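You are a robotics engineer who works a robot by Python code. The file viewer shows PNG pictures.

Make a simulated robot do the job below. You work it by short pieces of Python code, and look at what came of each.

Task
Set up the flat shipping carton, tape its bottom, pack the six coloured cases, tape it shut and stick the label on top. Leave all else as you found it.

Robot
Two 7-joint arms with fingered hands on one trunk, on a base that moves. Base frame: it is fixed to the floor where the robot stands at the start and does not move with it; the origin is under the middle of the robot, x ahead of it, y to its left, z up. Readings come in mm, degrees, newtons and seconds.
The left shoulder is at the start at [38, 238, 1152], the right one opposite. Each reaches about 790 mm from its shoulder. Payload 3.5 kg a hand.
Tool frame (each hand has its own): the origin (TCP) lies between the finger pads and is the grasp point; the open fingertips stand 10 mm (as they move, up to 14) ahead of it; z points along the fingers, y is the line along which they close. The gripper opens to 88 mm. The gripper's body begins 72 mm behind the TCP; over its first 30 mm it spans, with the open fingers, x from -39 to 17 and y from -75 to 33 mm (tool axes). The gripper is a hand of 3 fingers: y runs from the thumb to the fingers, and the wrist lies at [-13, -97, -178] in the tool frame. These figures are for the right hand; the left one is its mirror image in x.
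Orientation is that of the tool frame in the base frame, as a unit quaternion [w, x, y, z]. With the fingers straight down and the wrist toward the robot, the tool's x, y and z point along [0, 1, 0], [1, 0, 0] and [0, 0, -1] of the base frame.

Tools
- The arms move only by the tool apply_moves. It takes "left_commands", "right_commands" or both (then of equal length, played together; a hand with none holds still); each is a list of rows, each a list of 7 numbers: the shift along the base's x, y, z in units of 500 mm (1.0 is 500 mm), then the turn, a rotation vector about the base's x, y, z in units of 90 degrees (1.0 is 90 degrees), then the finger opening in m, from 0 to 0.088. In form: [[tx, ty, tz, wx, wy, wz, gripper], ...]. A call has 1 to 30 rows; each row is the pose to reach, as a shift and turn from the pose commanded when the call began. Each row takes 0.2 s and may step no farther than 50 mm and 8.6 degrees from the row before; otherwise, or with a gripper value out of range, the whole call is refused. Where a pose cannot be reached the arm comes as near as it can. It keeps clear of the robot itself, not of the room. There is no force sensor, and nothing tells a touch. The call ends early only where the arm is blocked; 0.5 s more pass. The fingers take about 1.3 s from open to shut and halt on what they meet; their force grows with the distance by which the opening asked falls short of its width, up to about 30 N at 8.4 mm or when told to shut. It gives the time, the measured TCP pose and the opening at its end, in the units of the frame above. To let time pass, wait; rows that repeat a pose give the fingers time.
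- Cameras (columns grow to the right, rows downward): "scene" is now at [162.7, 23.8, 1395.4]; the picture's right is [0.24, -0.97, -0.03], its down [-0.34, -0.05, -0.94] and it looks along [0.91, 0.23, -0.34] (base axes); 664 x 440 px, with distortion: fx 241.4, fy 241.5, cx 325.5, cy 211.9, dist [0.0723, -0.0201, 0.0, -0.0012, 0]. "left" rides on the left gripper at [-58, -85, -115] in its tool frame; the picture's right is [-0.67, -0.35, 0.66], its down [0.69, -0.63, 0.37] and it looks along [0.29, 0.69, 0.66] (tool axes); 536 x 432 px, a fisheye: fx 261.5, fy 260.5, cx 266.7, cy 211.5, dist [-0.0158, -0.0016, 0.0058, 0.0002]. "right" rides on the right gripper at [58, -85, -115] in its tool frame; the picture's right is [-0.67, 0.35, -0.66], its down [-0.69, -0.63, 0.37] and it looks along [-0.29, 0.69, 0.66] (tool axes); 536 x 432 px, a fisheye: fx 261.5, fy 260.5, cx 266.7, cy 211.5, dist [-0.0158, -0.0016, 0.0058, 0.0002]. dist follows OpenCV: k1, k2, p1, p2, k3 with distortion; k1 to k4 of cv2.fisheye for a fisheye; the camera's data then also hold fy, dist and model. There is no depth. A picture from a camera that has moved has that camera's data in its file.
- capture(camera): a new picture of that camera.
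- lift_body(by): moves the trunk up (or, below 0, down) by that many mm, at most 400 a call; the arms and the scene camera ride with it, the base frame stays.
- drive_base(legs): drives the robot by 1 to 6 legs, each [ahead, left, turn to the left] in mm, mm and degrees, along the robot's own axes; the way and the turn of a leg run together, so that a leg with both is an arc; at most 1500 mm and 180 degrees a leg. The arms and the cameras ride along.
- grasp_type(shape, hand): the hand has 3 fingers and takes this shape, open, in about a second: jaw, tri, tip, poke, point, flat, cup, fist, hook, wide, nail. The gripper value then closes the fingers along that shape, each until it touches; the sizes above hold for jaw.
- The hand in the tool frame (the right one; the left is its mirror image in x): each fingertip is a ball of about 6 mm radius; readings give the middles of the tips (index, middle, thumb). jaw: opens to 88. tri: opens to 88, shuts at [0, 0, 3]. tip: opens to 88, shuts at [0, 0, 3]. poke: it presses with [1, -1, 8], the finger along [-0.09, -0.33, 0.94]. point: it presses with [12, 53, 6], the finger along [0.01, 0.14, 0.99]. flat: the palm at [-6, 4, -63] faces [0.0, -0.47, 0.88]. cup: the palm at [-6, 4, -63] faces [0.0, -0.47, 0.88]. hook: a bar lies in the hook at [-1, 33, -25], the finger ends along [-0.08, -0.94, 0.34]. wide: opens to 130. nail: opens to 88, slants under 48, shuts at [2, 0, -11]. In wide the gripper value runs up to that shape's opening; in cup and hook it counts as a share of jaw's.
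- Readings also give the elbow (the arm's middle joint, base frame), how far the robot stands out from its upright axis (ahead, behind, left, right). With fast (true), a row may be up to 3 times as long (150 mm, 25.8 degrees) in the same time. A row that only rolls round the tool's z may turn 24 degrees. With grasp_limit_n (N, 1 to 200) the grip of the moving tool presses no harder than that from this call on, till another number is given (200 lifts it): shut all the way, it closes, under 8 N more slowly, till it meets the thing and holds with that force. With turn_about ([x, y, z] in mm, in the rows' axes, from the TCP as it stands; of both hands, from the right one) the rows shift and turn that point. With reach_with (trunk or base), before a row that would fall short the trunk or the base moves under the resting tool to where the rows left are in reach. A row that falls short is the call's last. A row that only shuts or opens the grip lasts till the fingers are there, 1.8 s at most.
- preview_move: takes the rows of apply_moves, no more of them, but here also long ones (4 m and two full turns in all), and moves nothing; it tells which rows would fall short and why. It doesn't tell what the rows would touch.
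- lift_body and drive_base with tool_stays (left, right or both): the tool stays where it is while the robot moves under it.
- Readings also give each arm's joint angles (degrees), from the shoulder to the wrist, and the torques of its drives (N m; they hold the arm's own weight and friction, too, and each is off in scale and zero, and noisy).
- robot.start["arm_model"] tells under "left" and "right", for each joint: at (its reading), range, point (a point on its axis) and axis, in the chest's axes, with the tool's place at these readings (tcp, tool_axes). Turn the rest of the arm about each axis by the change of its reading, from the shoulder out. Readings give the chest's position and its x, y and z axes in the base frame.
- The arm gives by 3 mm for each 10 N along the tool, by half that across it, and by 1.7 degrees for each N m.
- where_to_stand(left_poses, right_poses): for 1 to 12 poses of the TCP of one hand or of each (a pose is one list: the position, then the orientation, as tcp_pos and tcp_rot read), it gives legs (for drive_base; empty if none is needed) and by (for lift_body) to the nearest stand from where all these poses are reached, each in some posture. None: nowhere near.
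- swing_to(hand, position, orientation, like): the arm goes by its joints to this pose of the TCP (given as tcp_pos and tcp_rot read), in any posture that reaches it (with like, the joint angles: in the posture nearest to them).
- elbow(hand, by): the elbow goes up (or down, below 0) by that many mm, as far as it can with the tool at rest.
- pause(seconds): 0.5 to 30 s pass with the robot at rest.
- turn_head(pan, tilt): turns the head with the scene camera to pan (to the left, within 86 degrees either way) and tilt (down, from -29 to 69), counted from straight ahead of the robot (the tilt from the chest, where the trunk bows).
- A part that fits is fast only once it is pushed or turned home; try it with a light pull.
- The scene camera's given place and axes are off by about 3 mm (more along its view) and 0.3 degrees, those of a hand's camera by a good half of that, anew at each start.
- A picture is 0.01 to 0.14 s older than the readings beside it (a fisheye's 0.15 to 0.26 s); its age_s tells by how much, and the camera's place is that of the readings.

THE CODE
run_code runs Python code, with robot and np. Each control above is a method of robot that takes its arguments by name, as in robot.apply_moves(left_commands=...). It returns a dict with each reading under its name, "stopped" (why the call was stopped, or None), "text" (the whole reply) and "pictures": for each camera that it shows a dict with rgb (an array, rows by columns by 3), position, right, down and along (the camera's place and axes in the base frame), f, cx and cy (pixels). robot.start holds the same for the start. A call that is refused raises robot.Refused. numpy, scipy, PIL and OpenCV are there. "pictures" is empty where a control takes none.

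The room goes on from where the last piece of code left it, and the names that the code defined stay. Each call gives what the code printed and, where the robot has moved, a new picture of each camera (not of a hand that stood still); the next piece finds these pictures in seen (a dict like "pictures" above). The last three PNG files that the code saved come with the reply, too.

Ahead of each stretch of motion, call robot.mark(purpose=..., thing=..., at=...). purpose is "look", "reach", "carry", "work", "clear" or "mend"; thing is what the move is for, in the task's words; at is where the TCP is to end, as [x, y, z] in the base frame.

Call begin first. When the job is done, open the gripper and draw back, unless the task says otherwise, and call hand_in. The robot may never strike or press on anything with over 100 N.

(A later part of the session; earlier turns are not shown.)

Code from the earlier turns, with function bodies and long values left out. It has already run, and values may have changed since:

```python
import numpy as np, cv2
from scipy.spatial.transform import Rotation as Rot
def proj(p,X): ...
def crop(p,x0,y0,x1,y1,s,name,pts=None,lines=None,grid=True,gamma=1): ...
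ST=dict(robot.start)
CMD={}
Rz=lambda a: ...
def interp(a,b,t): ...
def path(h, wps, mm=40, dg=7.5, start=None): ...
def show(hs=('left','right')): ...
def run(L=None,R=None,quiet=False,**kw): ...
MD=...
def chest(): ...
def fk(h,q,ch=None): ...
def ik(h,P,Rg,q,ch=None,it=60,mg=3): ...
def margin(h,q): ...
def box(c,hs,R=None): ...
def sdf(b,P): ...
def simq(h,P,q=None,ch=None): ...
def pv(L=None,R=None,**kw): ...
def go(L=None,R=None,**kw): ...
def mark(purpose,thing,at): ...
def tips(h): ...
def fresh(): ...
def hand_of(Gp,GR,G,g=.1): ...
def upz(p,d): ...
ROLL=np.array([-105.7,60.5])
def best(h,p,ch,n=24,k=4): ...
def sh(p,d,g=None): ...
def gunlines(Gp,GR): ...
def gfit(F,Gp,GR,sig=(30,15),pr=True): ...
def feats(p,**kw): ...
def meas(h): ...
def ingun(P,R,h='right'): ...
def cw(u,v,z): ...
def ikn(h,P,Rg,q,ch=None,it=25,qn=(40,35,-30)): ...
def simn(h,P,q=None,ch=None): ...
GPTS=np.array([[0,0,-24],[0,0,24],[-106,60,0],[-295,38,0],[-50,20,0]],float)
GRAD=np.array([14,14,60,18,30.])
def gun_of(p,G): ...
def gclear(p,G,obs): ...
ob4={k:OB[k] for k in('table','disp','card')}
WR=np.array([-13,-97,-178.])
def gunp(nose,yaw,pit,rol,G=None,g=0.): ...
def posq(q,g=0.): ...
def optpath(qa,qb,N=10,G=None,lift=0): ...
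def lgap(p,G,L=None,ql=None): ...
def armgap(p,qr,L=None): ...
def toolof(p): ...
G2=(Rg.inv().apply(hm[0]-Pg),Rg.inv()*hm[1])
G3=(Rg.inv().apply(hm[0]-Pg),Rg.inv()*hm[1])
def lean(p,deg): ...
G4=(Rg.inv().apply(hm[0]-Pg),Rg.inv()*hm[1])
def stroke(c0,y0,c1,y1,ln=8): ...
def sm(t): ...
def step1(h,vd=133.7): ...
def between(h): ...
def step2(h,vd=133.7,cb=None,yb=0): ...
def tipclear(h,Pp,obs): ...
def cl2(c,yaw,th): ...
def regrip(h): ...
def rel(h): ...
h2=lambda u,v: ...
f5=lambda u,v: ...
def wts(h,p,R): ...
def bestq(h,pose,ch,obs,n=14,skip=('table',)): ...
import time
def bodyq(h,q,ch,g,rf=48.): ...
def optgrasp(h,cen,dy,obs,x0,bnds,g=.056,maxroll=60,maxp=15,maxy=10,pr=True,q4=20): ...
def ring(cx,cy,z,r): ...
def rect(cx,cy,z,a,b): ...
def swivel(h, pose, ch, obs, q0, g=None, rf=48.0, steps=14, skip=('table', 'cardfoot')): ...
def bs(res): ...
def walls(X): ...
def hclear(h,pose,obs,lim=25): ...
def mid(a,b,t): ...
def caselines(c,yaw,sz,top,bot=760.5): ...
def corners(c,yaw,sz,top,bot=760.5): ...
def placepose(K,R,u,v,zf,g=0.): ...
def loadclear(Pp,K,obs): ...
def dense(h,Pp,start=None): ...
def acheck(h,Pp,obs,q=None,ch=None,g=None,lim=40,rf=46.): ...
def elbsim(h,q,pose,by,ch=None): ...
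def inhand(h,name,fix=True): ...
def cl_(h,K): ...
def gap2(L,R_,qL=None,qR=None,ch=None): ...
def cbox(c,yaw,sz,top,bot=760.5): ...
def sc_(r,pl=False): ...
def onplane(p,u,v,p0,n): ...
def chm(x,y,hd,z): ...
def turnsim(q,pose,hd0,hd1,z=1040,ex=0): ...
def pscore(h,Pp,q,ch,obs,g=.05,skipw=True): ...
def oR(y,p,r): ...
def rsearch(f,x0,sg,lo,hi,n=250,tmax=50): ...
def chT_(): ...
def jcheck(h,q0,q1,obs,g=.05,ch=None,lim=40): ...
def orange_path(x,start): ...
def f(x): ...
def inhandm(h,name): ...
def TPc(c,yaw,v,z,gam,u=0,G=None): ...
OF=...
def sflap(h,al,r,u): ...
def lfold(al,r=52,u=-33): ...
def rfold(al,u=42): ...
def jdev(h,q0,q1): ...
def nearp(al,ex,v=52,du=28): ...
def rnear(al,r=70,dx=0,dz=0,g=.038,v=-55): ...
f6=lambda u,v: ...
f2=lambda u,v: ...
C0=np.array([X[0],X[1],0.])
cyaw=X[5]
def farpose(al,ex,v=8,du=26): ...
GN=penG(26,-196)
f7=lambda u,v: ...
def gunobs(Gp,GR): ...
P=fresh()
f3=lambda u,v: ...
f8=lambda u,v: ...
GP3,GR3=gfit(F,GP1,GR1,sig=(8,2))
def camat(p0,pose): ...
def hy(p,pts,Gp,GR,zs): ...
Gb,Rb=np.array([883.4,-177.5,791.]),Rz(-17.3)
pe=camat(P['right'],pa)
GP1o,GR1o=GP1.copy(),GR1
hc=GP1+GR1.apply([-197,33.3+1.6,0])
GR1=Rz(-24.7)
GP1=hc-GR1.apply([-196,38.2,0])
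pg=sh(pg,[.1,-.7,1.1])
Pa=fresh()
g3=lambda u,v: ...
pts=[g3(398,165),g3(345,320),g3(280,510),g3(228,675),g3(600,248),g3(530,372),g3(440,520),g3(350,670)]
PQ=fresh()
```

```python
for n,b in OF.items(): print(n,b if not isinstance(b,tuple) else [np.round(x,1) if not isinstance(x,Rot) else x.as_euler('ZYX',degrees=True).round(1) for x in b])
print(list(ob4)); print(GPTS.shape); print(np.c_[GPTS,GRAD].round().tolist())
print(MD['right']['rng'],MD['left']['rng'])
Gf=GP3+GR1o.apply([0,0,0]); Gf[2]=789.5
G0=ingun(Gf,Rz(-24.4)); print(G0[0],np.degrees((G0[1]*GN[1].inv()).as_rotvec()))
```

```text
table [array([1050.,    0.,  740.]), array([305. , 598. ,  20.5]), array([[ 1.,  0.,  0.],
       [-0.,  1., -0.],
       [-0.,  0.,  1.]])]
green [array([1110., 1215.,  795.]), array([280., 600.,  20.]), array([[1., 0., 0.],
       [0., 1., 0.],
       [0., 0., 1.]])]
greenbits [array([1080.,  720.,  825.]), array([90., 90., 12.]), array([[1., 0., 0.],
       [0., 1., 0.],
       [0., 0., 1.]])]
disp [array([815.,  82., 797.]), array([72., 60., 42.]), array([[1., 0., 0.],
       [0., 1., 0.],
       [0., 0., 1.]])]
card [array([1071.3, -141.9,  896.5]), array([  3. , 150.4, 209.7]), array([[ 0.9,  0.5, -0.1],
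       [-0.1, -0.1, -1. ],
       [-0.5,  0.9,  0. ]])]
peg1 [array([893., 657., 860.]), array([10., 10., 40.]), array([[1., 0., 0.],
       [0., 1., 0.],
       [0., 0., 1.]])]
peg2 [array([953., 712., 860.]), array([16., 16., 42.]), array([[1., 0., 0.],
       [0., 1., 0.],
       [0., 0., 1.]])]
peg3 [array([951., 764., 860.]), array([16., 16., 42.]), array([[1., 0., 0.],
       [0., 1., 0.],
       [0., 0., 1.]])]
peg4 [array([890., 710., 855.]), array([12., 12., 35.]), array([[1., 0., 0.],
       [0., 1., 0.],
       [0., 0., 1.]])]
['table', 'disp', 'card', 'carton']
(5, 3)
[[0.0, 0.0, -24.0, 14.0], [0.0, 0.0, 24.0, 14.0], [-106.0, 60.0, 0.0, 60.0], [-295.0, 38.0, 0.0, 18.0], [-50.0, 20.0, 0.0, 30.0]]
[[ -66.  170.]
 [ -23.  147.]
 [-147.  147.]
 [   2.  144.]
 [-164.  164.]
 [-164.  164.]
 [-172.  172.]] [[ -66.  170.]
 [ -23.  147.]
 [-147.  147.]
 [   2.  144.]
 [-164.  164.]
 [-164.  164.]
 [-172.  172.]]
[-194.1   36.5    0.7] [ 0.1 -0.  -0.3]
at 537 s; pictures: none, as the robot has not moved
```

```python
Gs=(G2[0]+[6,0,0],G2[1]); Gl=(G3[0]+[6,0,0],G3[1]); G1=Gs
a,b=gun_of(CMD['right'],Gs); print(a.round(1),b.as_euler('ZYX',degrees=True).round(1))
def pivW(y1,G=Gs): return [gunp((873,-200,760.5),-29+(y1+29)*min(1,pit/50),pit,16.5*max(0,1-(pit-4)/28),G) for pit in(10,20,32,44,55)]
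for y1 in(-29,-35,-45):
    Pp=path('right',pivW(y1),mm=35,dg=6); Q,E=simn('right',Pp); print(y1,len(Pp),E.max().round(3),Q[::3].round(),Q[-1].round())
    acheck('right',Pp,OF,lim=60)
CB=box(cw(0,0,813.5),(93,132,53),Rz(cyaw))
def TPg(v,z,gam,u=0,G=None): return TPc(C0,cyaw,v,z,gam,u,G or Gl)
def TPr(v,z,gam,u=0,G=None): return TPc(C0,cyaw+180,v,z,gam,u,G or Gl)
for cz in(1172,1120,1230):
    b=ST['robot x, y, heading']; ch=chm(b[0],b[1],b[2],cz); print('chest',cz)
    for nm,p,q0 in(('Lw0',TPg(139,812,-32),[105,-14,-96,40,100,-73,90]),('Lw1',TPg(139,860,-32),[105,-14,-96,40,100,-73,90]),('T0',TPg(116,877,8),[83,7,-51,76,72,-76,85]),('T1',TPg(0,876,32),[60,30,-20,90,100,-76,50]),('T2',TPg(-125,877,48),[16,48,4,90,141,-71,22]),('Rw0',TPr(139,812,-32),[88,58,-99,69,74,-121,149]),('Rw1',TPr(139,860,-32),[88,58,-99,69,74,-121,149])):
        q,e=ikn('right',p[0],p[1],np.array(q0,float),ch); print(' ',nm,q.round(),round(e,3),round(margin('right',q)),lgap(p,Gl),armgap(p,q))
```

```text
[ 857.8 -218.6  771.4] [-29.9   2.6  16.3]
-29 11 0.077 [[-34.  33.  -7.  79.  -6. 103. -22.]
 [-47.  49.  -8. 104.  20.  76. -21.]
 [-58.  67.  -2. 117.  40.  64. -22.]
 [-64.  62.  24. 125.  46.  26.  15.]] [-64.  63.  30. 126.  41.  17.  32.]
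right n 11 err 0.001 margin 3 qend [-63.  59.  31. 126.  25.  14.  49.] elb [ 358. -124. 1149.] {'table': (44, 'thumb', 0)}
-35 12 0.028 [[-34.  33.  -7.  79.  -5. 103. -22.]
 [-47.  47.  -7. 106.  22.  74. -23.]
 [-57.  62.  -1. 120.  45.  58. -25.]
 [-64.  66.  13. 129.  67.  42. -20.]] [-63.  61.  28. 131.  88.  12. -13.]
right n 12 err 0.001 margin 5 qend [-59.  55.  29. 131.  85.   4.  -9.] elb [ 351. -114. 1123.] {'table': (43, 'thumb', 0)}
-45 12 0.0 [[-34.  32.  -7.  80.  -4. 102. -23.]
 [-47.  43.  -7. 109.  25.  69. -26.]
 [-54.  52.  -0. 125.  53.  48. -33.]
 [-56.  54.  11. 135.  93.  32. -48.]] [-61.  69.  22. 137. 123.  35. -55.]
right n 12 err 0.002 margin 5 qend [-31.  16.  38. 139.  66. -45.  13.] elb [384.  24. 933.] {'table': (42, 'thumb', 0)}
chest 1172
  Lw0 [108.  -3. -90.  58.  96. -81.  99.] 0.0 20 (56, 'thumb', [0.0, 0.0, -24.0]) (-14, 'fore', 'cam')
  Lw1 [113.  -1. -86.  60. 101. -85.  98.] 0.0 22 (44, 'palm', [0.0, 0.0, -24.0]) (18, 'fore', 'cam')
  T0 [ 69.  33. -42. 111.  77. -84. 100.] 0.0 33 (15, 'ring', [-106.0, 60.0, 0.0]) (100, 'fore', 'thumb')
  T1 [ 31.  44.  -6. 114. 103. -67.  58.] 0.0 30 (2, 'index', [0.0, 0.0, -24.0]) (172, 'palm', 'mid')
  T2 [ 19.  49.  10.  88. 146. -79.  27.] 0.0 18 (125, 'index', [0.0, 0.0, -24.0]) (290, 'index', 'mid')
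  Rw0 [  89.   18. -121.    4.  162. -162.  170.] 1.115 2 (146, 'index', [0.0, 0.0, 24.0]) (220, 'fore', 'upper')
  Rw1 [  90.   14. -118.    4.  162. -162.  170.] 1.137 2 (139, 'index', [0.0, 0.0, 24.0]) (197, 'fore', 'upper')
chest 1120
  Lw0 [118.   1. -86.  65. 102. -87. 103.] 0.0 24 (56, 'thumb', [0.0, 0.0, -24.0]) (-14, 'fore', 'cam')
  Lw1 [122.   3. -83.  64. 107. -91. 101.] 0.0 26 (44, 'palm', [0.0, 0.0, -24.0]) (18, 'fore', 'cam')
  T0 [ 78.  35. -39. 113.  85. -92. 107.] 0.0 31 (15, 'ring', [-106.0, 60.0, 0.0]) (100, 'fore', 'thumb')
  T1 [ 37.  50.  -2. 119. 106. -70.  68.] 0.0 25 (2, 'index', [0.0, 0.0, -24.0]) (172, 'palm', 'mid')
  T2 [ 20.  55.  14.  95. 148. -76.  33.] 0.0 16 (125, 'index', [0.0, 0.0, -24.0]) (290, 'index', 'mid')
  Rw0 [ 123.   27. -145.   41.  162. -152.  170.] 1.43 2 (146, 'index', [0.0, 0.0, 24.0]) (289, 'index', 'mid')
  Rw1 [ 129.   18. -145.   32.  162. -162.  170.] 1.637 2 (139, 'index', [0.0, 0.0, 24.0]) (301, 'fore', 'upper')
chest 1230
  Lw0 [ 99.  -9. -92.  49.  90. -75.  94.] 0.0 14 (56, 'thumb', [0.0, 0.0, -24.0]) (-27, 'fore', 'fore')
  Lw1 [104.  -6. -90.  54.  95. -79.  95.] 0.0 17 (44, 'palm', [0.0, 0.0, -24.0]) (4, 'fore', 'fore')
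  T0 [ 60.  31. -46. 108.  69. -75.  93.] 0.0 36 (15, 'ring', [-106.0, 60.0, 0.0]) (100, 'fore', 'thumb')
  T1 [ 24.  39.  -8. 108. 102. -65.  46.] 0.0 36 (2, 'index', [0.0, 0.0, -24.0]) (172, 'palm', 'mid')
  T2 [ 19.  43.   7.  78. 145. -83.  19.] 0.0 19 (125, 'index', [0.0, 0.0, -24.0]) (290, 'index', 'mid')
  Rw0 [  87.   27. -135.   14.  162. -162.  170.] 1.264 2 (146, 'index', [0.0, 0.0, 24.0]) (252, 'index', 'fore')
  Rw1 [  84.   19. -112.    4.  162. -162.  170.] 1.045 2 (139, 'index', [0.0, 0.0, 24.0]) (206, 'index', 'fore')
at 537 s; pictures: none, as the robot has not moved
```

```python
b=ST['robot x, y, heading']
for (x,y,hd,cz) in((b[0],b[1],b[2],1172),(b[0],b[1],b[2],1220),(b[0],250,b[2],1200)):
    ch=chm(x,y,hd,cz); print('== base',x,y,hd,cz)
    for nm,p in(('Lw0',TPg(139,812,-32)),('T0',TPg(116,877,8)),('T2',TPg(-125,877,48)),('Rhov',TPr(160,950,-15)),('Rw0',TPr(139,812,-32)),('Rw1',TPr(139,860,-32)),('Redge',TPr(130,876,-10))):
        print(nm,p[0].round(),(p[0]+p[1].apply(WR)).round()); best('right',p,ch,n=30,k=3)
```

```text
== base 512.6 350.9 -0.4 1172
Lw0 [986. 559. 954.] [ 912.  537. 1142.]
     [ 103.   -4.  -81.   59. -142.   88. -132.] m 19 elb [ 843.  261. 1181.]
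     [ 118.   -4. -103.   58. -111.   70. -122.] m 19 elb [ 827.  281. 1239.]
     [ 131.  -10. -123.   58.  129.  -52.   88.] m 13 elb [ 792.  314. 1276.]
T0 [ 989.  412. 1076.] [ 918.  274. 1207.]
     [ 75.  39. -51. 111.  77. -75. 102.] m 33 elb [ 854.    8. 1120.]
     [  88.   46.  -67.  112. -136.   59. -105.] m 28 elb [ 855.   -5. 1189.]
     [ 141.   36. -133.  111.   -6.  -13. -157.] m 14 elb [ 795.  106. 1404.]
T2 [ 997.   40. 1040.] [ 928. -151. 1053.]
     [ 31.  83. -39.  89. -14.  58. 131.] m 41 elb [ 653. -178. 1132.]
     [  35.   18.   45.   89.  131. -129.   59.] m 33 elb [730.  18. 932.]
     [  25.   32.   27.   88.  135. -101.   43.] m 29 elb [682. -52. 942.]
Rhov [1002.   27. 1126.] [1074.  103. 1301.]
     [ 106.  -11.   87.   72.  -14.  161. -138.] m 3 elb [ 849.  250. 1200.]
     [ 120.   57. -113.   72. -130.  161.  -53.] m 3 elb [ 813.  -14. 1330.]
     [135.   3. 144.  71. -19. 118. -80.] m 3 elb [ 819.  230. 1336.]
Rw0 [1002.    1.  954.] [1076.   22. 1142.]
     [  93.   62.  -98.   72. -110.  126.  -35.] m 38 elb [ 815.  -68. 1224.]
     [ 101.   -5.  113.   72.  -71. -126.  161.] m 11 elb [ 864.  213. 1172.]
     [115.   6. 143.  71.   8. 103. -85.] m 4 elb [ 866.  186. 1249.]
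Rw1 [1002.    1. 1002.] [1076.   22. 1190.]
     [  87.   64.  -78.   73. -136.  152.  -50.] m 12 elb [ 808.  -80. 1210.]
     [ 114.    1.  129.   72.  -91. -118.  160.] m 12 elb [ 862.  206. 1243.]
     [ 120.   54. -141.   72.  -73.  109.  -38.] m 6 elb [ 820.  -12. 1318.]
Redge [1001.   73. 1060.] [1073.  163. 1227.]
     [ 119.   48. -119.   76. -107.  138.  -25.] m 26 elb [ 837.   24. 1316.]
     [ 129.   39. -141.   75.  -82.  121.  -24.] m 6 elb [ 831.   71. 1352.]
     [130.  -9. 144.  75.  -8. 112. -70.] m 3 elb [ 816.  276. 1289.]
== base 512.6 350.9 -0.4 1220
Lw0 [986. 559. 954.] [ 912.  537. 1142.]
     [ 97.  -8. -87.  51.  87. -80.  95.] m 15 elb [ 823.  272. 1206.]
     [ 114.  -11. -114.   51.  112.  -60.   92.] m 12 elb [ 804.  301. 1263.]
     [  91.   -9.  -77.   51. -153.   87. -136.] m 11 elb [ 821.  268. 1181.]
T0 [ 989.  412. 1076.] [ 918.  274. 1207.]
     [ 52.  18. -31. 108.  69. -92.  87.] m 36 elb [ 800.   70. 1044.]
     [ 68.  37. -54. 108.  70. -69.  98.] m 36 elb [ 834.    8. 1141.]
     [ 101.   46.  -95.  109. -139.   36.  -79.] m 25 elb [ 844.   14. 1301.]
T2 [ 997.   40. 1040.] [ 928. -151. 1053.]
     [ 65.  82. -97.  82.  15.  68. 100.] m 50 elb [ 700. -158. 1228.]
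     [ 28.  73. -37.  81. -23.  61. 130.] m 42 elb [ 653. -164. 1136.]
     [  32.   16.   44.   81. -143.  127.  138.] m 21 elb [713.  24. 977.]
Rhov [1002.   27. 1126.] [1074.  103. 1301.]
     [ 110.   55. -108.   71. -126.  152.  -44.] m 12 elb [ 816.  -16. 1347.]
     [123.  -4. 136.  70.  -7. 117. -82.] m 11 elb [ 825.  241. 1336.]
     [ 123.   47. -136.   70.  -92.  128.  -35.] m 11 elb [ 812.   28. 1393.]
Rw0 [1002.    1.  954.] [1076.   22. 1142.]
     [  96.   53. -120.   65.  -87.  108.  -33.] m 27 elb [ 828.  -31. 1277.]
     [  71.   55.  -69.   65. -141.  143.  -46.] m 21 elb [ 806.  -65. 1189.]
     [  82.   -7.   92.   65.   30.  141. -116.] m 16 elb [ 845.  193. 1147.]
Rw1 [1002.    1. 1002.] [1076.   22. 1190.]
     [ 103.   55. -123.   67.  -87.  113.  -35.] m 24 elb [ 820.  -32. 1309.]
     [  95.   -5.  107.   67.   21.  132. -111.] m 18 elb [ 854.  203. 1207.]
     [106.   1. 129.  67.  15. 115. -94.] m 18 elb [ 857.  195. 1260.]
Redge [1001.   73. 1060.] [1073.  163. 1227.]
     [ 105.   46. -108.   72. -118.  140.  -25.] m 24 elb [ 841.   16. 1315.]
     [ 114.   41. -127.   72.  -95.  124.  -20.] m 20 elb [ 839.   47. 1349.]
     [  97.   47.  -95.   72. -138.  156.  -34.] m 8 elb [ 842.    2. 1287.]
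== base 512.6 250 -0.4 1200
Lw0 [986. 559. 954.] [ 912.  537. 1142.]
T0 [ 989.  412. 1076.] [ 918.  274. 1207.]
     [ 86.  26. -67.  96.  68. -63. 110.] m 48 elb [ 870.   -8. 1184.]
     [ 139.   16. -132.   96.   -2.  -13. -148.] m 15 elb [ 794.  108. 1405.]
     [  79.   22.  -58.   96. -152.   71. -114.] m 12 elb [ 864.   -1. 1145.]
T2 [ 997.   40. 1040.] [ 928. -151. 1053.]
     [ 41.  77. -55.  99.   1.  38. 125.] m 45 elb [ 682. -263. 1150.]
     [  76.   81. -102.   99.   34.   49.   94.] m 45 elb [ 722. -248. 1228.]
     [ 22.  20.  19.  98. 119. -91.  41.] m 43 elb [671. -95. 938.]
Rhov [1002.   27. 1126.] [1074.  103. 1301.]
     [ 124.   39. -125.   68.  -95.  138.  -30.] m 22 elb [ 829.  -30. 1371.]
     [ 116.   43. -109.   68. -117.  153.  -35.] m 11 elb [ 837.  -55. 1343.]
     [131. -10. 143.  68. -14. 129. -79.] m 4 elb [ 799.  182. 1329.]
Rw0 [1002.    1.  954.] [1076.   22. 1142.]
     [  97.   48. -109.   71.  -92.  112.  -20.] m 38 elb [ 845. -105. 1257.]
     [  74.   47.  -65.   71. -145.  150.  -36.] m 14 elb [ 832. -129. 1162.]
     [104. -15. 122.  71.  23. 123. -93.] m 8 elb [ 833.  163. 1204.]
Rw1 [1002.    1. 1002.] [1076.   22. 1190.]
     [  91.   52.  -88.   73. -113.  133.  -26.] m 31 elb [ 836. -127. 1243.]
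     [ 107.   49. -116.   73.  -85.  114.  -22.] m 31 elb [ 838.  -98. 1300.]
     [  78.   49.  -64.   73. -150.  161.  -44.] m 3 elb [ 833. -133. 1188.]
Redge [1001.   73. 1060.] [1073.  163. 1227.]
     [ 118.   29. -125.   66.  -90.  130.  -18.] m 22 elb [ 851.   14. 1332.]
     [ 105.   35.  -99.   66. -127.  155.  -26.] m 9 elb [ 863.  -25. 1283.]
     [ 124.  -20.  140.   65.  -94. -128. -159.] m 3 elb [ 794.  212. 1275.]
at 537 s; pictures: none, as the robot has not moved
```

```python
def gapq(ql,qr,ch=None,gl=.062,G=None,rf=46.):
    ch=ch or chest(); _,_,A,ra,ta=bodyq('left',ql,ch,gl,rf); p,R,B,rb,tb=bodyq('right',qr,ch,.03,rf)
    d=np.linalg.norm(A[:,None]-B[None],axis=2)-ra[:,None]-rb[None]; i,j=np.unravel_index(d.argmin(),d.shape)
    P_,R_=gun_of([p,Rot.from_matrix(R),0],G or Gl); Xg=R_.apply(GP5)+P_; e=np.linalg.norm(A[:,None]-Xg[None],axis=2)-ra[:,None]-GR5[None]; k,l=np.unravel_index(e.argmin(),e.shape)
    return (round(d.min()),ta[i],tb[j]),(round(e.min()),ta[k],GP5[l].round().tolist())
t_=np.linspace(0,2*np.pi,12,endpoint=False)
GP5=np.vstack([[[0,0,z] for z in(-16,0,16)],[[ROLL[0]+44*np.cos(t),ROLL[1]+44*np.sin(t),z] for t in t_ for z in(-17,15)],[[x,38,0] for x in(-170,-200,-230,-260,-285)],[[-25,8,-22],[-50,15,-22],[-50,15,15],[-170,75,-25],[-170,10,-25],[-100,0,-25]]]).astype(float)
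GR5=np.r_[[13]*3,[12]*24,[17]*5,[10,14,14,9,9,6]].astype(float)
ql0=np.array(ST['left_joint angles']); ch=chest()
print('left wrist',fk('left',ql0,ch)[2][5].round(),'elb',fk('left',ql0,ch)[2][3].round())
WL_=[TPg(182,876,-25),TPg(166,818,-31),TPg(139,812,-32),TPg(139,855,-31),TPg(136,874,-16),TPg(116,877,8)]
q=np.array([108,-3,-90,58,96,-81,99.]); QR=[]
for p in WL_: q,e=ikn('right',p[0],p[1],q); QR.append(q); print(q.round(),(p[0]+p[1].apply([58,-85,-115])).round(),gapq(ql0,q))
for by in(-60,-110,-160,60):
    ql=elbsim('left',ql0,CMD['left'],by); _,_,A,ra,ta=bodyq('left',ql,ch,.062,46.)
    print(by,ql.round(),fk('left',ql,ch)[2][3].round(),[gapq(ql,q)[0][0] for q in QR],[gapq(ql,q)[1][0] for q in QR],{n:round((sdf(b,A)-ra).min()) for n,b in OF.items() if (sdf(b,A)-ra).min()<70})
```

```text
left wrist [851. 429. 980.] elb [ 841.  699. 1078.]
[112.   0. -79.  60.  97. -85. 100.] [ 901.  614. 1159.] ((55, 'fore', 'cam'), (62, 'fore', [-170.0, 10.0, -25.0]))
[105.  -8. -80.  52.  91. -87.  97.] [ 900.  626. 1084.] ((-3, 'fore', 'cam'), (75, 'fore', [-170.0, 10.0, -25.0]))
[101.  -3. -79.  60.  88. -91. 100.] [ 901.  604. 1074.] ((-4, 'fore', 'cam'), (62, 'ring', [-100.0, 0.0, -25.0]))
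[103.  -0. -73.  63.  90. -97. 101.] [ 901.  599. 1121.] ((28, 'fore', 'cam'), (50, 'ring', [-50.0, 15.0, -22.0]))
[ 96.  17. -65.  87.  87. -93. 108.] [ 903.  521. 1178.] ((72, 'fore', 'thumb'), (33, 'ring', [-50.0, 15.0, -22.0]))
[ 76.  40. -51. 112.  77. -74. 103.] [ 906.  369. 1198.] ((92, 'wrist', 'thumb'), (15, 'palm', [-50.0, 15.0, -22.0]))
-60 [ 55.  37. -75. 111.  27. -62.  80.] [ 803.  708. 1015.] [89, 49, 42, 78, 87, 93] [60, 76, 58, 46, 30, 14] {'table': 50}
-110 [ 43.  32. -62. 111.  29. -65.  65.] [764. 701. 966.] [111, 86, 76, 94, 96, 93] [60, 76, 58, 46, 30, 14] {'table': 50}
-160 [ 31.  23. -47. 111.  31. -70.  47.] [713. 672. 916.] [133, 93, 83, 108, 96, 93] [60, 76, 58, 46, 30, 14] {'table': 50}
60 [  86.   36. -109.  111.   18.  -58.  120.] [ 869.  663. 1141.] [-16, -31, -32, -27, 52, 92] [51, 72, 58, 46, 30, 14] {'table': 50}
at 537 s; pictures: none, as the robot has not moved
```

```python
obL=dict(table=OF['table'],disp=OF['disp'],card=OF['card'],carton=CB,lhand=box(cw(-45,50,897),(80,75,30),Rz(cyaw)))
Wp=pivW(-38); Pp=path('right',Wp,mm=35,dg=6); print(pv(R=Pp)); Q,E=simq('right',Pp); qa=Q[-1]; print(qa.round(),Q[::3].round())
qa,e=ik('right',Wp[-1][0],Wp[-1][1],np.array([-42,28,26,133,70,-24,-3.])); print(qa.round(),e)
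hb=TPg(20,975,5,45,Gs); qb,e=ikn('right',hb[0],hb[1],np.array([70,45,-38,105,84,-85,90.])); print(qb.round(),e)
t0=time.time(); QQ,c=optpath(qa,qb,8,G=Gs,lift=130); print(time.time()-t0,c)
for q in QQ:
    p=posq(q); a,b=gun_of(p,Gs); print(q.round(),a.round(),'x',b.apply([1,0,0]).round(2),'y',b.apply([0,1,0]).round(2),gclear(p,Gs,obL))
```

```text
every row is in reach
right fingertips at the last pose, as now bent (base frame): [[829.0, -94.0, 955.0], [829.0, -109.0, 951.0], [797.0, -89.0, 930.0]]
[-45.  35.  34. 134.  76. -22.   4.] [[-34.  32.  -6.  80.  -6. 102. -22.]
 [-48.  40.  -3. 107.  18.  68. -17.]
 [-56.  48.   5. 122.  37.  44. -14.]
 [-58.  48.  18. 131.  63.  20. -13.]]
[-44.  33.  34. 134.  77. -24.   3.] 0.0002495449601785375
[ 76.  46. -33. 102. 100. -85.  83.] 1.8504876569126526e-06
21.995646476745605 406.0529188066066
[-44.  33.  34. 134.  77. -24.   3.] [ 873. -200.  786.] x [ 0.5 -0.3 -0.8] y [ 0.6  0.8 -0. ] {'table': -1, 'disp': 81, 'card': 86, 'carton': 204, 'lhand': 307}
[-30.  41.  31. 136.  82. -38.  15.] [953. -89. 817.] x [ 0.5 -0.1 -0.8] y [0.4 0.9 0.1] {'table': 30, 'disp': 29, 'card': 41, 'carton': 109, 'lhand': 210}
[-16.  48.  25. 137.  86. -51.  27.] [981.   1. 836.] x [ 0.5 -0.  -0.9] y [0.2 1.  0.1] {'table': 50, 'disp': 50, 'card': 34, 'carton': 47, 'lhand': 131}
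[ -1.  52.  18. 137.  89. -61.  37.] [1003.   65.  865.] x [ 0.4  0.  -0.9] y [0.1 1.  0.1] {'table': 79, 'disp': 81, 'card': 36, 'carton': 41, 'lhand': 78}
[ 15.  53.  11. 134.  90. -68.  46.] [1033.  108.  901.] x [ 0.4  0.1 -0.9] y [-0.   1.   0.1] {'table': 116, 'disp': 120, 'card': 44, 'carton': 32, 'lhand': 59}
[ 31.  53.   3. 129.  91. -74.  54.] [1056.  148.  933.] x [ 0.4  0.1 -0.9] y [-0.1  1.   0.1] {'table': 148, 'disp': 155, 'card': 77, 'carton': 42, 'lhand': 61}
[ 44.  52.  -6. 123.  93. -79.  61.] [1067.  188.  953.] x [ 0.3  0.1 -0.9] y [-0.1  1.   0.1] {'table': 170, 'disp': 180, 'card': 116, 'carton': 64, 'lhand': 58}
[ 56.  51. -15. 116.  95. -82.  68.] [1068.  225.  965.] x [ 0.2  0.1 -1. ] y [-0.1  1.   0.1] {'table': 184, 'disp': 200, 'card': 154, 'carton': 78, 'lhand': 33}
[ 67.  49. -24. 109.  97. -84.  75.] [1058.  262.  971.] x [ 0.1  0.1 -1. ] y [-0.1  1.   0.1] {'table': 192, 'disp': 214, 'card': 192, 'carton': 86, 'lhand': 26}
[ 76.  46. -33. 102. 100. -85.  83.] [1039.  301.  975.] x [-0.   0.1 -1. ] y [-0.   1.   0.1] {'table': 200, 'disp': 230, 'card': 232, 'carton': 94, 'lhand': 33}
at 537 s; pictures: scene
```

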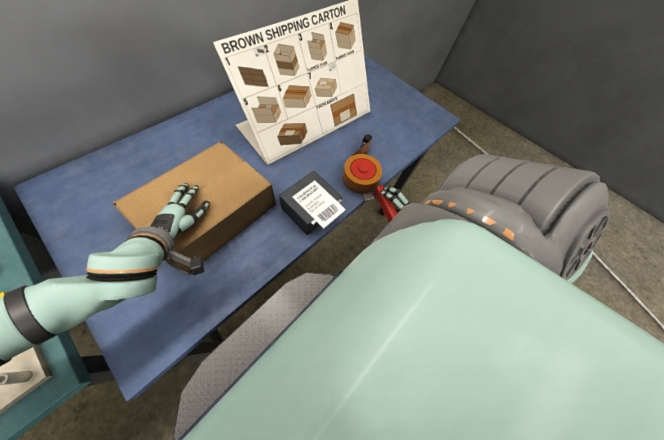

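```python
def lowz(p,G):
    a,b=gun_of(p,G); return round(a[2]+min(b.apply([0,0,z])[2]-12*np.sqrt(max(0,1-b.apply([0,0,1])[2]**2)) for z in(-28,24))-760.5,1),a[:2].round().tolist()
print([lowz(p,G0) for p in [CMD['right']]+Wp]); print([lowz(p,Gs) for p in [CMD['right']]+Wp])
Wp2=[upz(p,max(0,-lowz(p,G0)[0])*.6) for p in Wp]
hov=TPg(60,976,0,40,Gs)
mark('carry','tape gun',hov[0])
r=go(R=path('right',[Wp2[0]+[12]]+Wp2[1:],mm=30,dg=6))
print(ST['right_fingertips'])
P=fresh(); hm=toolof(P['right']); Gp,GR=gun_of([hm[0],hm[1],0],Gs)
crop(P['right'],130,50,400,420,3,'/tmp/a.png',gamma=.6,lines=gunlines(Gp,GR))
c=proj(P['scene'],[Gp])[0].astype(int); crop(P['scene'],c[0]-70,max(0,c[1]-100),c[0]+110,c[1]+60,6,'/tmp/b.png',gamma=.7,lines=gunlines(Gp,GR))
```

```text
[(np.float64(2.3), [873.0, -198.0]), (np.float64(18.2), [891.0, -180.0]), (np.float64(13.6), [894.0, -180.0]), (np.float64(8.9), [896.0, -180.0]), (np.float64(6.9), [898.0, -182.0]), (np.float64(4.7), [900.0, -183.0])]
[(np.float64(-19.3), [858.0, -219.0]), (np.float64(-0.0), [873.0, -200.0]), (np.float64(0.0), [873.0, -200.0]), (np.float64(-0.0), [873.0, -200.0]), (np.float64(0.0), [873.0, -200.0]), (np.float64(0.0), [873.0, -200.0])]
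right pos [812.2 -95.8 944.3] err [ 0.4  0.1 -0.8] [ 0.2  0.2 -0.1] w 27.0 q [-45.1  34.5  34.3 134.2  76.  -22.9   5. ] elbow [ 344.9  -48.1 1020.4]
base [512.6, 350.9, -0.4] chest [520.1, 351.8, 1169.3] t 540.3
[[5.5, 17.2, 3.3], [-9.2, 17.8, 4.6], [-0.9, -22.8, 2.3]]
at 540 s; pictures: scene, right, a.png, b.png
```

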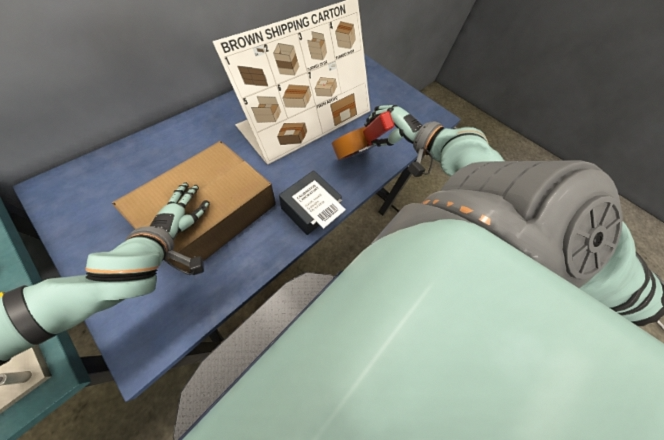

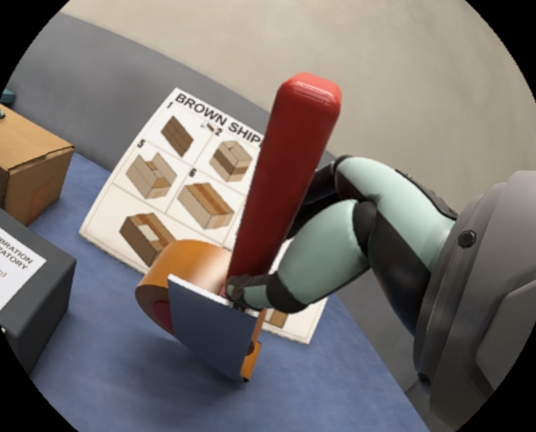

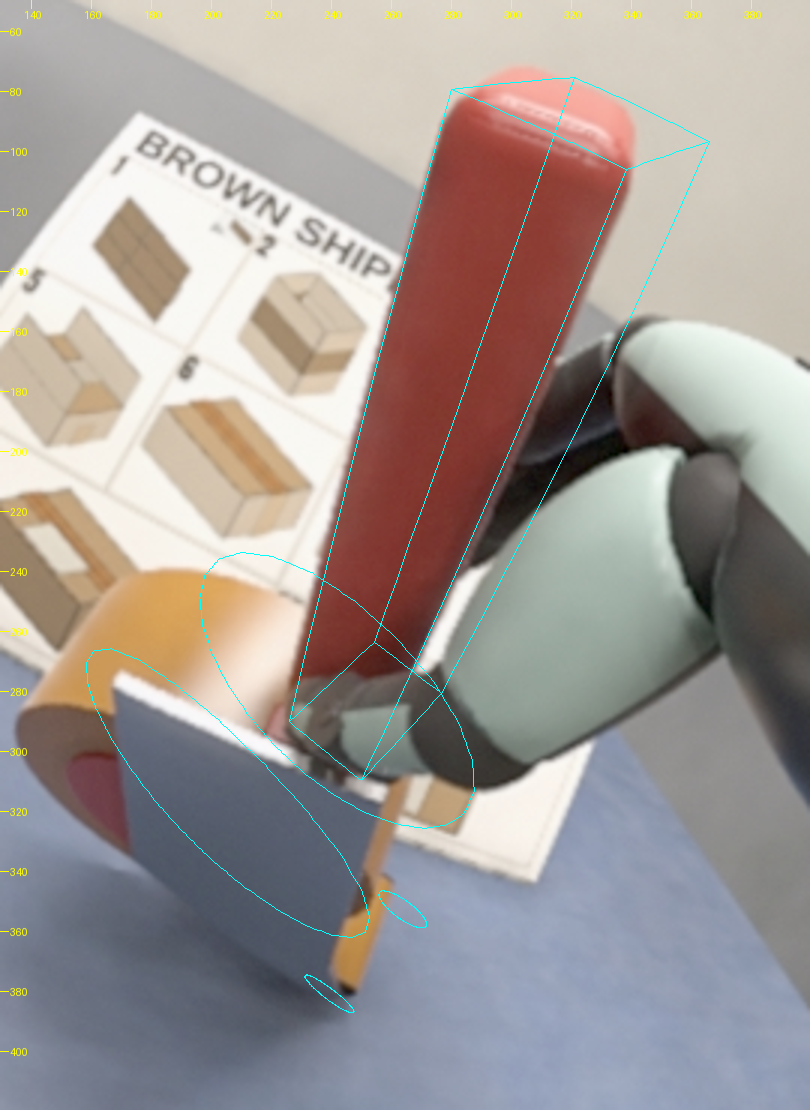

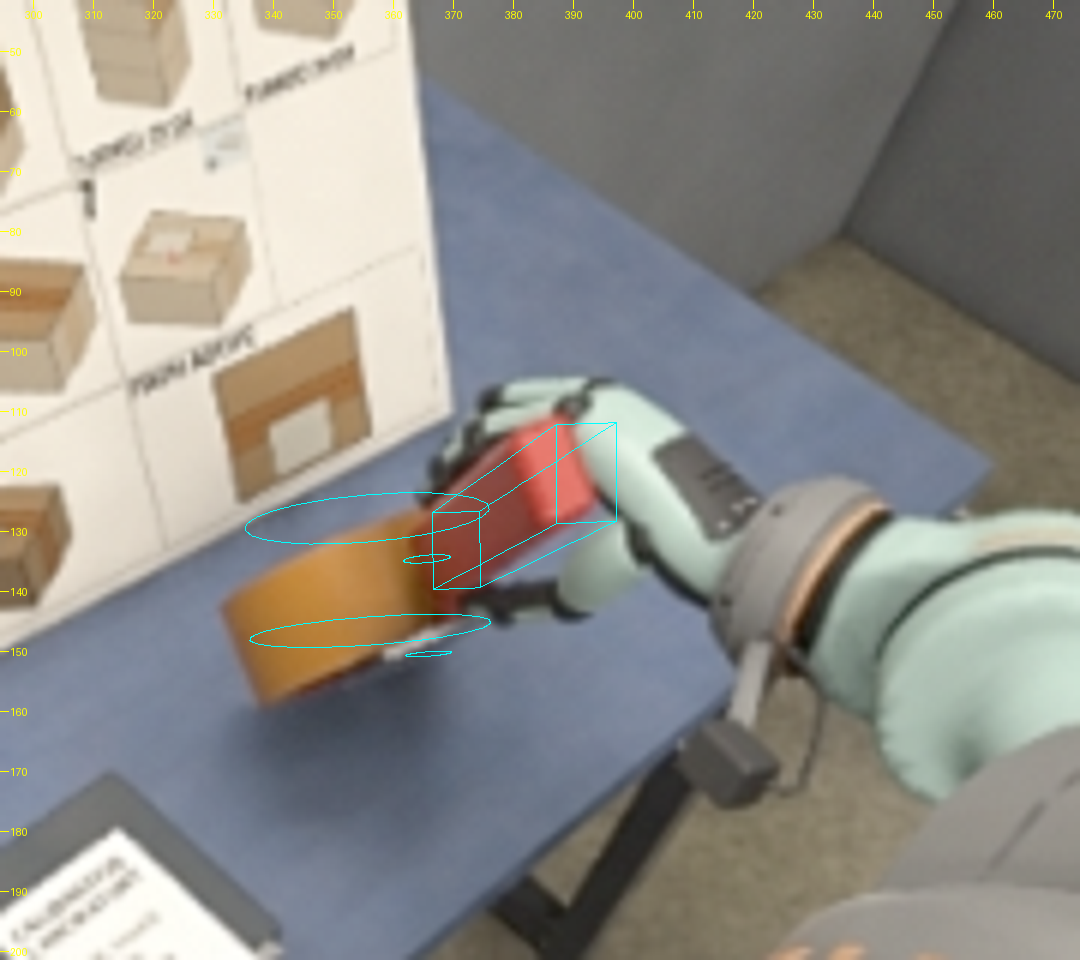

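```python
h3=lambda u,v:(130+u/3-.5,50+v/3-.5)
x0,y0=c[0]-70,max(0,c[1]-100); s6=lambda u,v:(x0+u/6-.5,y0+v/6-.5)
F=feats(P['right'],handle=[h3(443,125),h3(392,300),h3(337,500),h3(296,665),h3(632,190),h3(570,335),h3(505,495),h3(440,625),h3(525,68),h3(595,85),h3(470,88)],roll=[h3(175,569),h3(110,592),h3(50,655),h3(270,588)],rim_m=[h3(15,730),h3(35,780),h3(100,836),h3(50,705)],roller=[h3(393,890),h3(378,935),h3(358,985)])
F+=feats(P['scene'],roll=[s6(232,640),s6(247,680)],rim=[s6(300,552),s6(380,518)],rim_m=[s6(330,688)],handle=[s6(480,448),s6(545,415),s6(595,505),s6(520,565)])
Gp0,GR0=gun_of([hm[0],hm[1],0],G0)
Pg,Rg=gfit(F,Gp0,GR0)
G6=(Rg.inv().apply(hm[0]-Pg),Rg.inv()*hm[1]); print(G6[0],np.degrees((G6[1]*GN[1].inv()).as_rotvec()))
print('tips in gun',Rg.inv().apply(hm[0]+hm[1].apply(ST['right_fingertips'])-Pg).round(1), lowz([hm[0],hm[1],0],G6))
crop(P['right'],130,50,400,420,3,'/tmp/a.png',gamma=.6,lines=gunlines(Pg,Rg))
crop(P['scene'],c[0]-70,max(0,c[1]-100),c[0]+110,c[1]+60,6,'/tmp/b.png',gamma=.7,lines=gunlines(Pg,Rg))
for nm,G in(('G2',G2),('G3',G3),('G4',G4),('G6',G6),('GN',GN)):
    Gi=G[1].inv(); print(nm,'butt in tool',Gi.apply(np.array([-290,38.2,0])-G[0]).round(1),'x-260',Gi.apply(np.array([-260,38.2,0])-G[0]).round(1),'roller',Gi.apply(-G[0]).round(1))
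```

```text
roller [ 879.9 -189.2  786.6] euler zyx [-36.2  58.6 -17.6]
[('rhandle', 1.3), ('rhandle', 0.7), ('rhandle', -0.2), ('rhandle', -1.6), ('rhandle', -0.1), ('rhandle', 0.4), ('rhandle', 1.8), ('rhandle', 1.9), ('rhandle', -0.9), ('rhandle', 0.1), ('rhandle', 0.2), ('rroll', -0.2), ('rroll', 0.2), ('rroll', 2.9), ('rroll', 0.2), ('rrim-', 0.1), ('rrim-', 0.6), ('rrim-', -1.1), ('rrim-', -0.6), ('rroller', 1.0), ('rroller', 0.9), ('rroller', 0.1), ('sroll', 1.8), ('sroll', 2.1), ('srim', 1.0), ('srim', 0.5), ('srim-', 1.5), ('shandle', 5.2), ('shandle', 0.7), ('shandle', 0.9), ('shandle', 3.9)]
[-193.7   37.6   -0. ] [ 2.5 -5.7  3.3]
tips in gun [[-195.3   43.2   17.4]
 [-187.    31.    18.2]
 [-189.1   39.   -22.4]] (np.float64(1.8), [880.0, -189.0])
G2 butt in tool [ 41.    3.2 -79.8] x-260 [ 25.5   1.9 -54.2] roller [-140.1  -20.4  148.7]
G3 butt in tool [ 37.2   2.1 -81.8] x-260 [ 23.    1.7 -55.3] roller [-132.7  -11.6  156. ]
G4 butt in tool [ 39.6   2.4 -79.8] x-260 [ 23.8   2.  -54.2] roller [-144.1  -12.5  147.4]
G6 butt in tool [ 47.6   9.5 -83.1] x-260 [ 33.    6.5 -57.1] roller [-127.6  -17.2  149.6]
GN butt in tool [ 41.2   0.  -84.5] x-260 [ 28.1   0.  -57.5] roller [-120.3    0.   159.4]
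at 540 s; pictures: a.png, b.png
```

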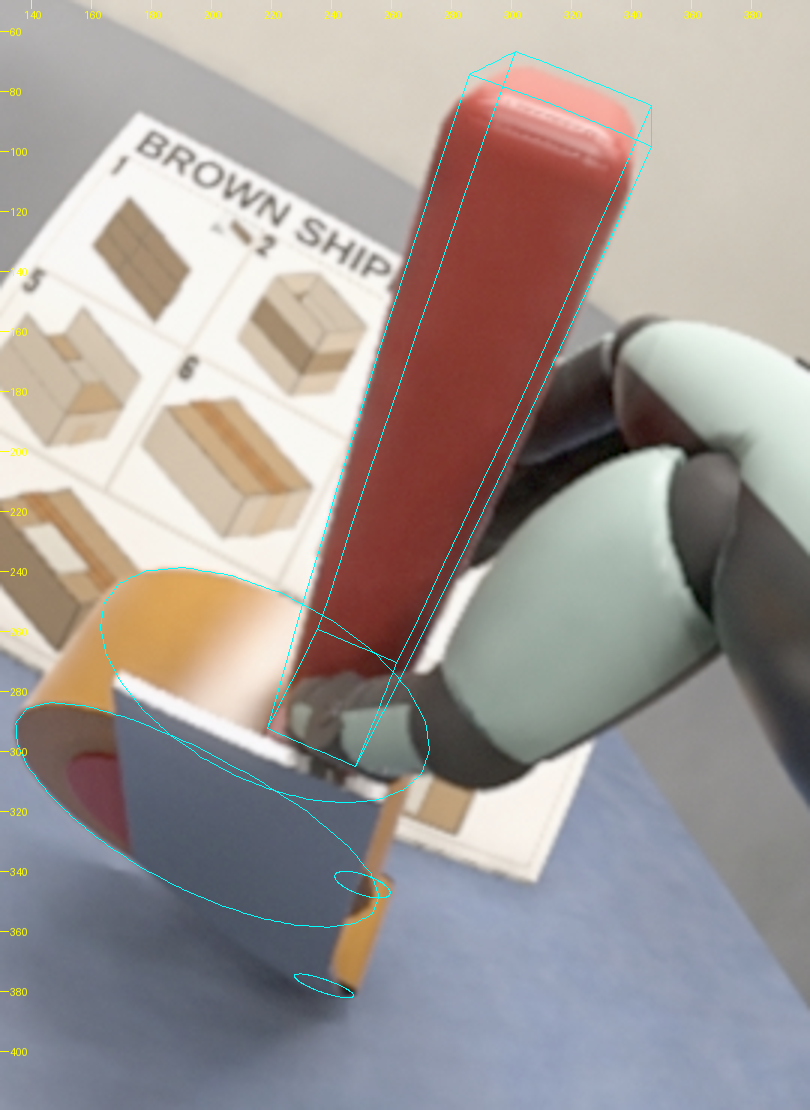

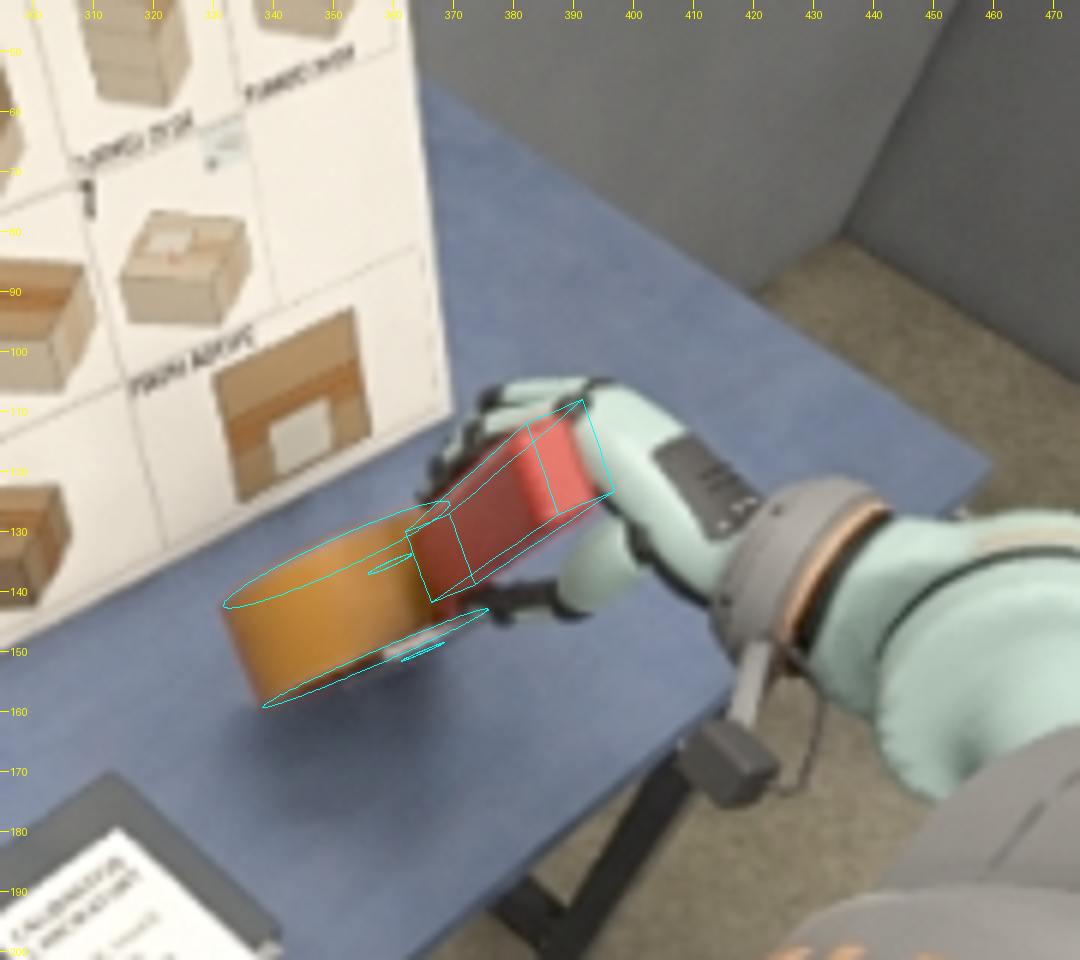

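```python
def Gturn(G,rv,piv=(-191,38,0)):
    R=Rot.from_rotvec(np.radians(rv)); piv=np.array(piv,float); return (piv+R.apply(G[0]-piv),R*G[1])
Gs=Gturn(G6,[0,0,0]); Gl=Gturn(G6,[0,2,-7]); G1=Gs
for nm,G in(('Gl',Gl),):
    Gi=G[1].inv(); print(nm,'butt in tool',Gi.apply(np.array([-290,38.2,0])-G[0]).round(1),'x-260',Gi.apply(np.array([-260,38.2,0])-G[0]).round(1),'roller',Gi.apply(-G[0]).round(1))
ql1=elbsim('left',ql0,CMD['left'],-70)
for nm,p,q0 in(('hov',TPg(60,976,0,40,Gs),[76,46,-33,102,100,-85,83]),('Lw0',TPg(139,812,-32),[105,-14,-96,40,100,-73,90]),('Lw1',TPg(139,860,-32),[105,-14,-96,40,100,-73,90]),('T0',TPg(116,877,8),[83,7,-51,76,72,-76,85]),('T1',TPg(0,876,32),[60,30,-20,90,100,-76,50]),('T2',TPg(-125,877,48),[16,48,4,90,141,-71,22]),('Rw0',TPr(139,812,-32),[93,62,-98,72,70,-126,145]),('Rw1',TPr(139,860,-32),[103,55,-110,72,80,-120,145]),('Redge',TPr(130,876,-10),[119,48,-119,76,73,-138,155])):
    q,e=ik('right',p[0],p[1],np.array(q0,float)); print(' ',nm,(p[0]+p[1].apply(WR)).round(),q.round(),round(e,3),round(margin('right',q)),gapq(ql1,q))
qa=np.array(ST['right_joint angles']); hb=TPg(20,975,5,45,Gs); qb,e=ikn('right',hb[0],hb[1],np.array([70,45,-38,105,84,-85,90.])); print(qb.round(),e)
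QQ,c_=optpath(qa,qb,8,G=Gs,lift=130); print(c_)
for q in QQ:
    p=posq(q); a,b=gun_of(p,Gs); print(q.round(),a.round(),'x',b.apply([1,0,0]).round(2),'y',b.apply([0,1,0]).round(2),gclear(p,Gs,obL))
```

```text
Gl butt in tool [ 36.8   6.5 -88.7] x-260 [ 25.4   4.5 -61. ] roller [-108.6  -12.   164.5]
  hov [ 918.  282. 1308.] [ 89.  41. -48. 106.  86. -97. 119.] 0.001 38 ((193, 'wrist', 'thumb'), (61, 'palm', [0.0, 0.0, -16.0]))
  Lw0 [ 877.  568. 1126.] [ 118.  -10. -102.   57.  102.  -88.  118.] 0.0 13 ((33, 'fore', 'cam'), (58, 'ring', [-100.0, 0.0, -25.0]))
  Lw1 [ 877.  568. 1174.] [122.  -7. -98.  58. 106. -91. 117.] 0.0 16 ((68, 'fore', 'cam'), (44, 'ring', [-50.0, 15.0, -22.0]))
  T0 [ 883.  308. 1215.] [  75.   32.  -48.  115.   73. -103.  127.] 0.0 29 ((94, 'wrist', 'thumb'), (14, 'palm', [-50.0, 15.0, -22.0]))
  T1 [ 888.   62. 1150.] [ 31.  51.  -9. 124.  82. -70.  88.] 0.0 20 ((171, 'palm', 'thumb'), (1, 'index', [0.0, 0.0, -16.0]))
  T2 [ 893. -130. 1081.] [ 11.  61.   7. 101. 131. -57.  38.] 0.0 33 ((291, 'index', 'thumb'), (126, 'index', [0.0, 0.0, -16.0]))
  Rw0 [1111.   -8. 1126.] [  82.   45.  -91.    5.  161. -161.  169.] 0.963 3 ((324, 'cam', 'upper'), (286, 'index', [0.0, 0.0, -16.0]))
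  Rw1 [1111.   -8. 1174.] [  87.   46.  -95.    5.  161. -161.  169.] 0.969 3 ((329, 'cam', 'upper'), (297, 'index', [0.0, 0.0, -16.0]))
  Redge [1108.  129. 1224.] [ 100.   37. -119.    5.  161. -161.  169.] 1.208 3 ((319, 'wrist', 'upper'), (331, 'index', [0.0, 0.0, -16.0]))
[ 79.  47. -37. 111.  87. -94. 113.] 4.74019304127991e-06
421.02531994032915
[-45.  34.  34. 134.  76. -23.   5.] [ 877. -192.  786.] x [ 0.4 -0.3 -0.8] y [ 0.4  0.9 -0.2] {'table': 0, 'disp': 68, 'card': 79, 'carton': 194, 'lhand': 295}
[-31.  41.  31. 137.  81. -34.  18.] [962. -69. 827.] x [ 0.5 -0.1 -0.9] y [0.1 1.  0. ] {'table': 40, 'disp': 29, 'card': 39, 'carton': 98, 'lhand': 195}
[-16.  46.  27. 137.  85. -45.  30.] [996.  24. 857.] x [ 0.5  0.1 -0.9] y [-0.   1.   0.1] {'table': 70, 'disp': 68, 'card': 34, 'carton': 53, 'lhand': 121}
[ -1.  50.  20. 137.  86. -55.  41.] [1018.   84.  884.] x [ 0.4  0.1 -0.9] y [-0.2  1.   0.1] {'table': 99, 'disp': 100, 'card': 38, 'carton': 51, 'lhand': 78}
[ 14.  52.  13. 134.  86. -65.  52.] [1038.  123.  909.] x [ 0.4  0.2 -0.9] y [-0.2  1.   0.1] {'table': 124, 'disp': 128, 'card': 60, 'carton': 29, 'lhand': 62}
[ 28.  53.   4. 130.  85. -73.  63.] [1053.  158.  929.] x [ 0.3  0.1 -0.9] y [-0.2  1.   0.1] {'table': 146, 'disp': 151, 'card': 90, 'carton': 40, 'lhand': 59}
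[ 42.  53.  -6. 126.  85. -80.  75.] [1061.  190.  946.] x [ 0.2  0.1 -1. ] y [-0.2  1.   0.1] {'table': 165, 'disp': 172, 'card': 122, 'carton': 59, 'lhand': 57}
[ 55.  52. -16. 121.  85. -86.  86.] [1062.  222.  962.] x [ 0.2  0.1 -1. ] y [-0.2  1.   0.1] {'table': 182, 'disp': 193, 'card': 154, 'carton': 76, 'lhand': 34}
[ 68.  50. -27. 116.  86. -91.  99.] [1054.  259.  970.] x [ 0.1  0.1 -1. ] y [-0.1  1.   0.1] {'table': 193, 'disp': 210, 'card': 191, 'carton': 87, 'lhand': 26}
[ 79.  47. -37. 111.  87. -94. 113.] [1039.  301.  975.] x [-0.   0.1 -1. ] y [-0.   1.   0.1] {'table': 200, 'disp': 230, 'card': 232, 'carton': 94, 'lhand': 33}
at 540 s; pictures: none, as the robot has not moved
```

```python
mids=[upz(posq(q),d) for q,d in zip(QQ[1:-1],[18,25,25,25,20,12,10,8])]
m0=interp(upz(CMD['right'],32),mids[0],.25)
hov=TPg(60,982,0,40,Gs)
PC=path('right',[m0+[18]]+mids+[hov],mm=38,dg=6.5)
print(len(PC),pv(R=PC)); Q=acheck('right',PC,{**OF,'carton':CB},lim=80)
print({k:min(gclear(p,Gs,obL)[k] for p in PC[2:]) for k in obL})
print([gapq(ql1,q,G=Gs)[1][0] for q in Q]); print([gapq(ql1,q,G=Gs)[0][0] for q in Q])
PD=path('right',[TPg(130,960,-10,22,Gs),TPg(182,880,-25,0,Gs),TPg(172,822,-31,0,Gs)],mm=38,dg=6,start=hov)
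Q2=acheck('right',PD,{**OF,'carton':CB},q=Q[-1],lim=80); print([gapq(ql1,q,G=Gs)[1][0] for q in Q2]); print([gapq(ql1,q,G=Gs)[0][0] for q in Q2]); print(pv(R=PC+PD)); print([gclear(p,Gs,{'c':CB,'t':OF['table']}) for p in PD])
```

```text
24 every row is in reach
right fingertips at the last pose, as now bent (base frame): [[1051.0, 384.0, 1178.0], [1052.0, 373.0, 1170.0], [1011.0, 380.0, 1172.0]]
right n 24 err 0.002 margin 5 qend [ 91.  42. -49. 106.  87. -96. 119.] elb [ 865.   22. 1206.] {}
{'table': 37, 'disp': 42, 'card': 46, 'carton': 50, 'lhand': 34}
[348, 339, 331, 304, 278, 253, 230, 208, 187, 166, 148, 140, 135, 130, 127, 122, 119, 119, 121, 112, 100, 82, 68, 61]
[366, 366, 366, 366, 363, 343, 326, 310, 295, 280, 268, 262, 258, 254, 250, 246, 243, 243, 242, 236, 232, 217, 205, 198]
right n 9 err 0.0 margin 13 qend [ 102.  -10.  -77.   57.   77. -100.  120.] elb [ 826.  290. 1165.] {}
[53, 50, 48, 42, 41, 47, 58, 70, 79]
[181, 169, 162, 144, 125, 109, 97, 71, 45]
right hand would fall short: row 30 (row 30: the arm would meet the other arm; short by 22.0 mm and 2.0 degrees; the last pose is in reach with the trunk moved by -50.0 mm; with reach_with the robot looks for a place from which the rows are in reach)
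right fingertips at the last pose, as now bent (base frame): [[1007.0, 590.0, 968.0], [1007.0, 576.0, 967.0], [966.0, 583.0, 964.0]]
[{'c': 93, 't': 199}, {'c': 86, 't': 192}, {'c': 79, 't': 185}, {'c': 59, 't': 164}, {'c': 42, 't': 144}, {'c': 34, 't': 124}, {'c': 37, 't': 105}, {'c': 30, 't': 76}, {'c': 25, 't': 47}]
at 540 s; pictures: scene
```

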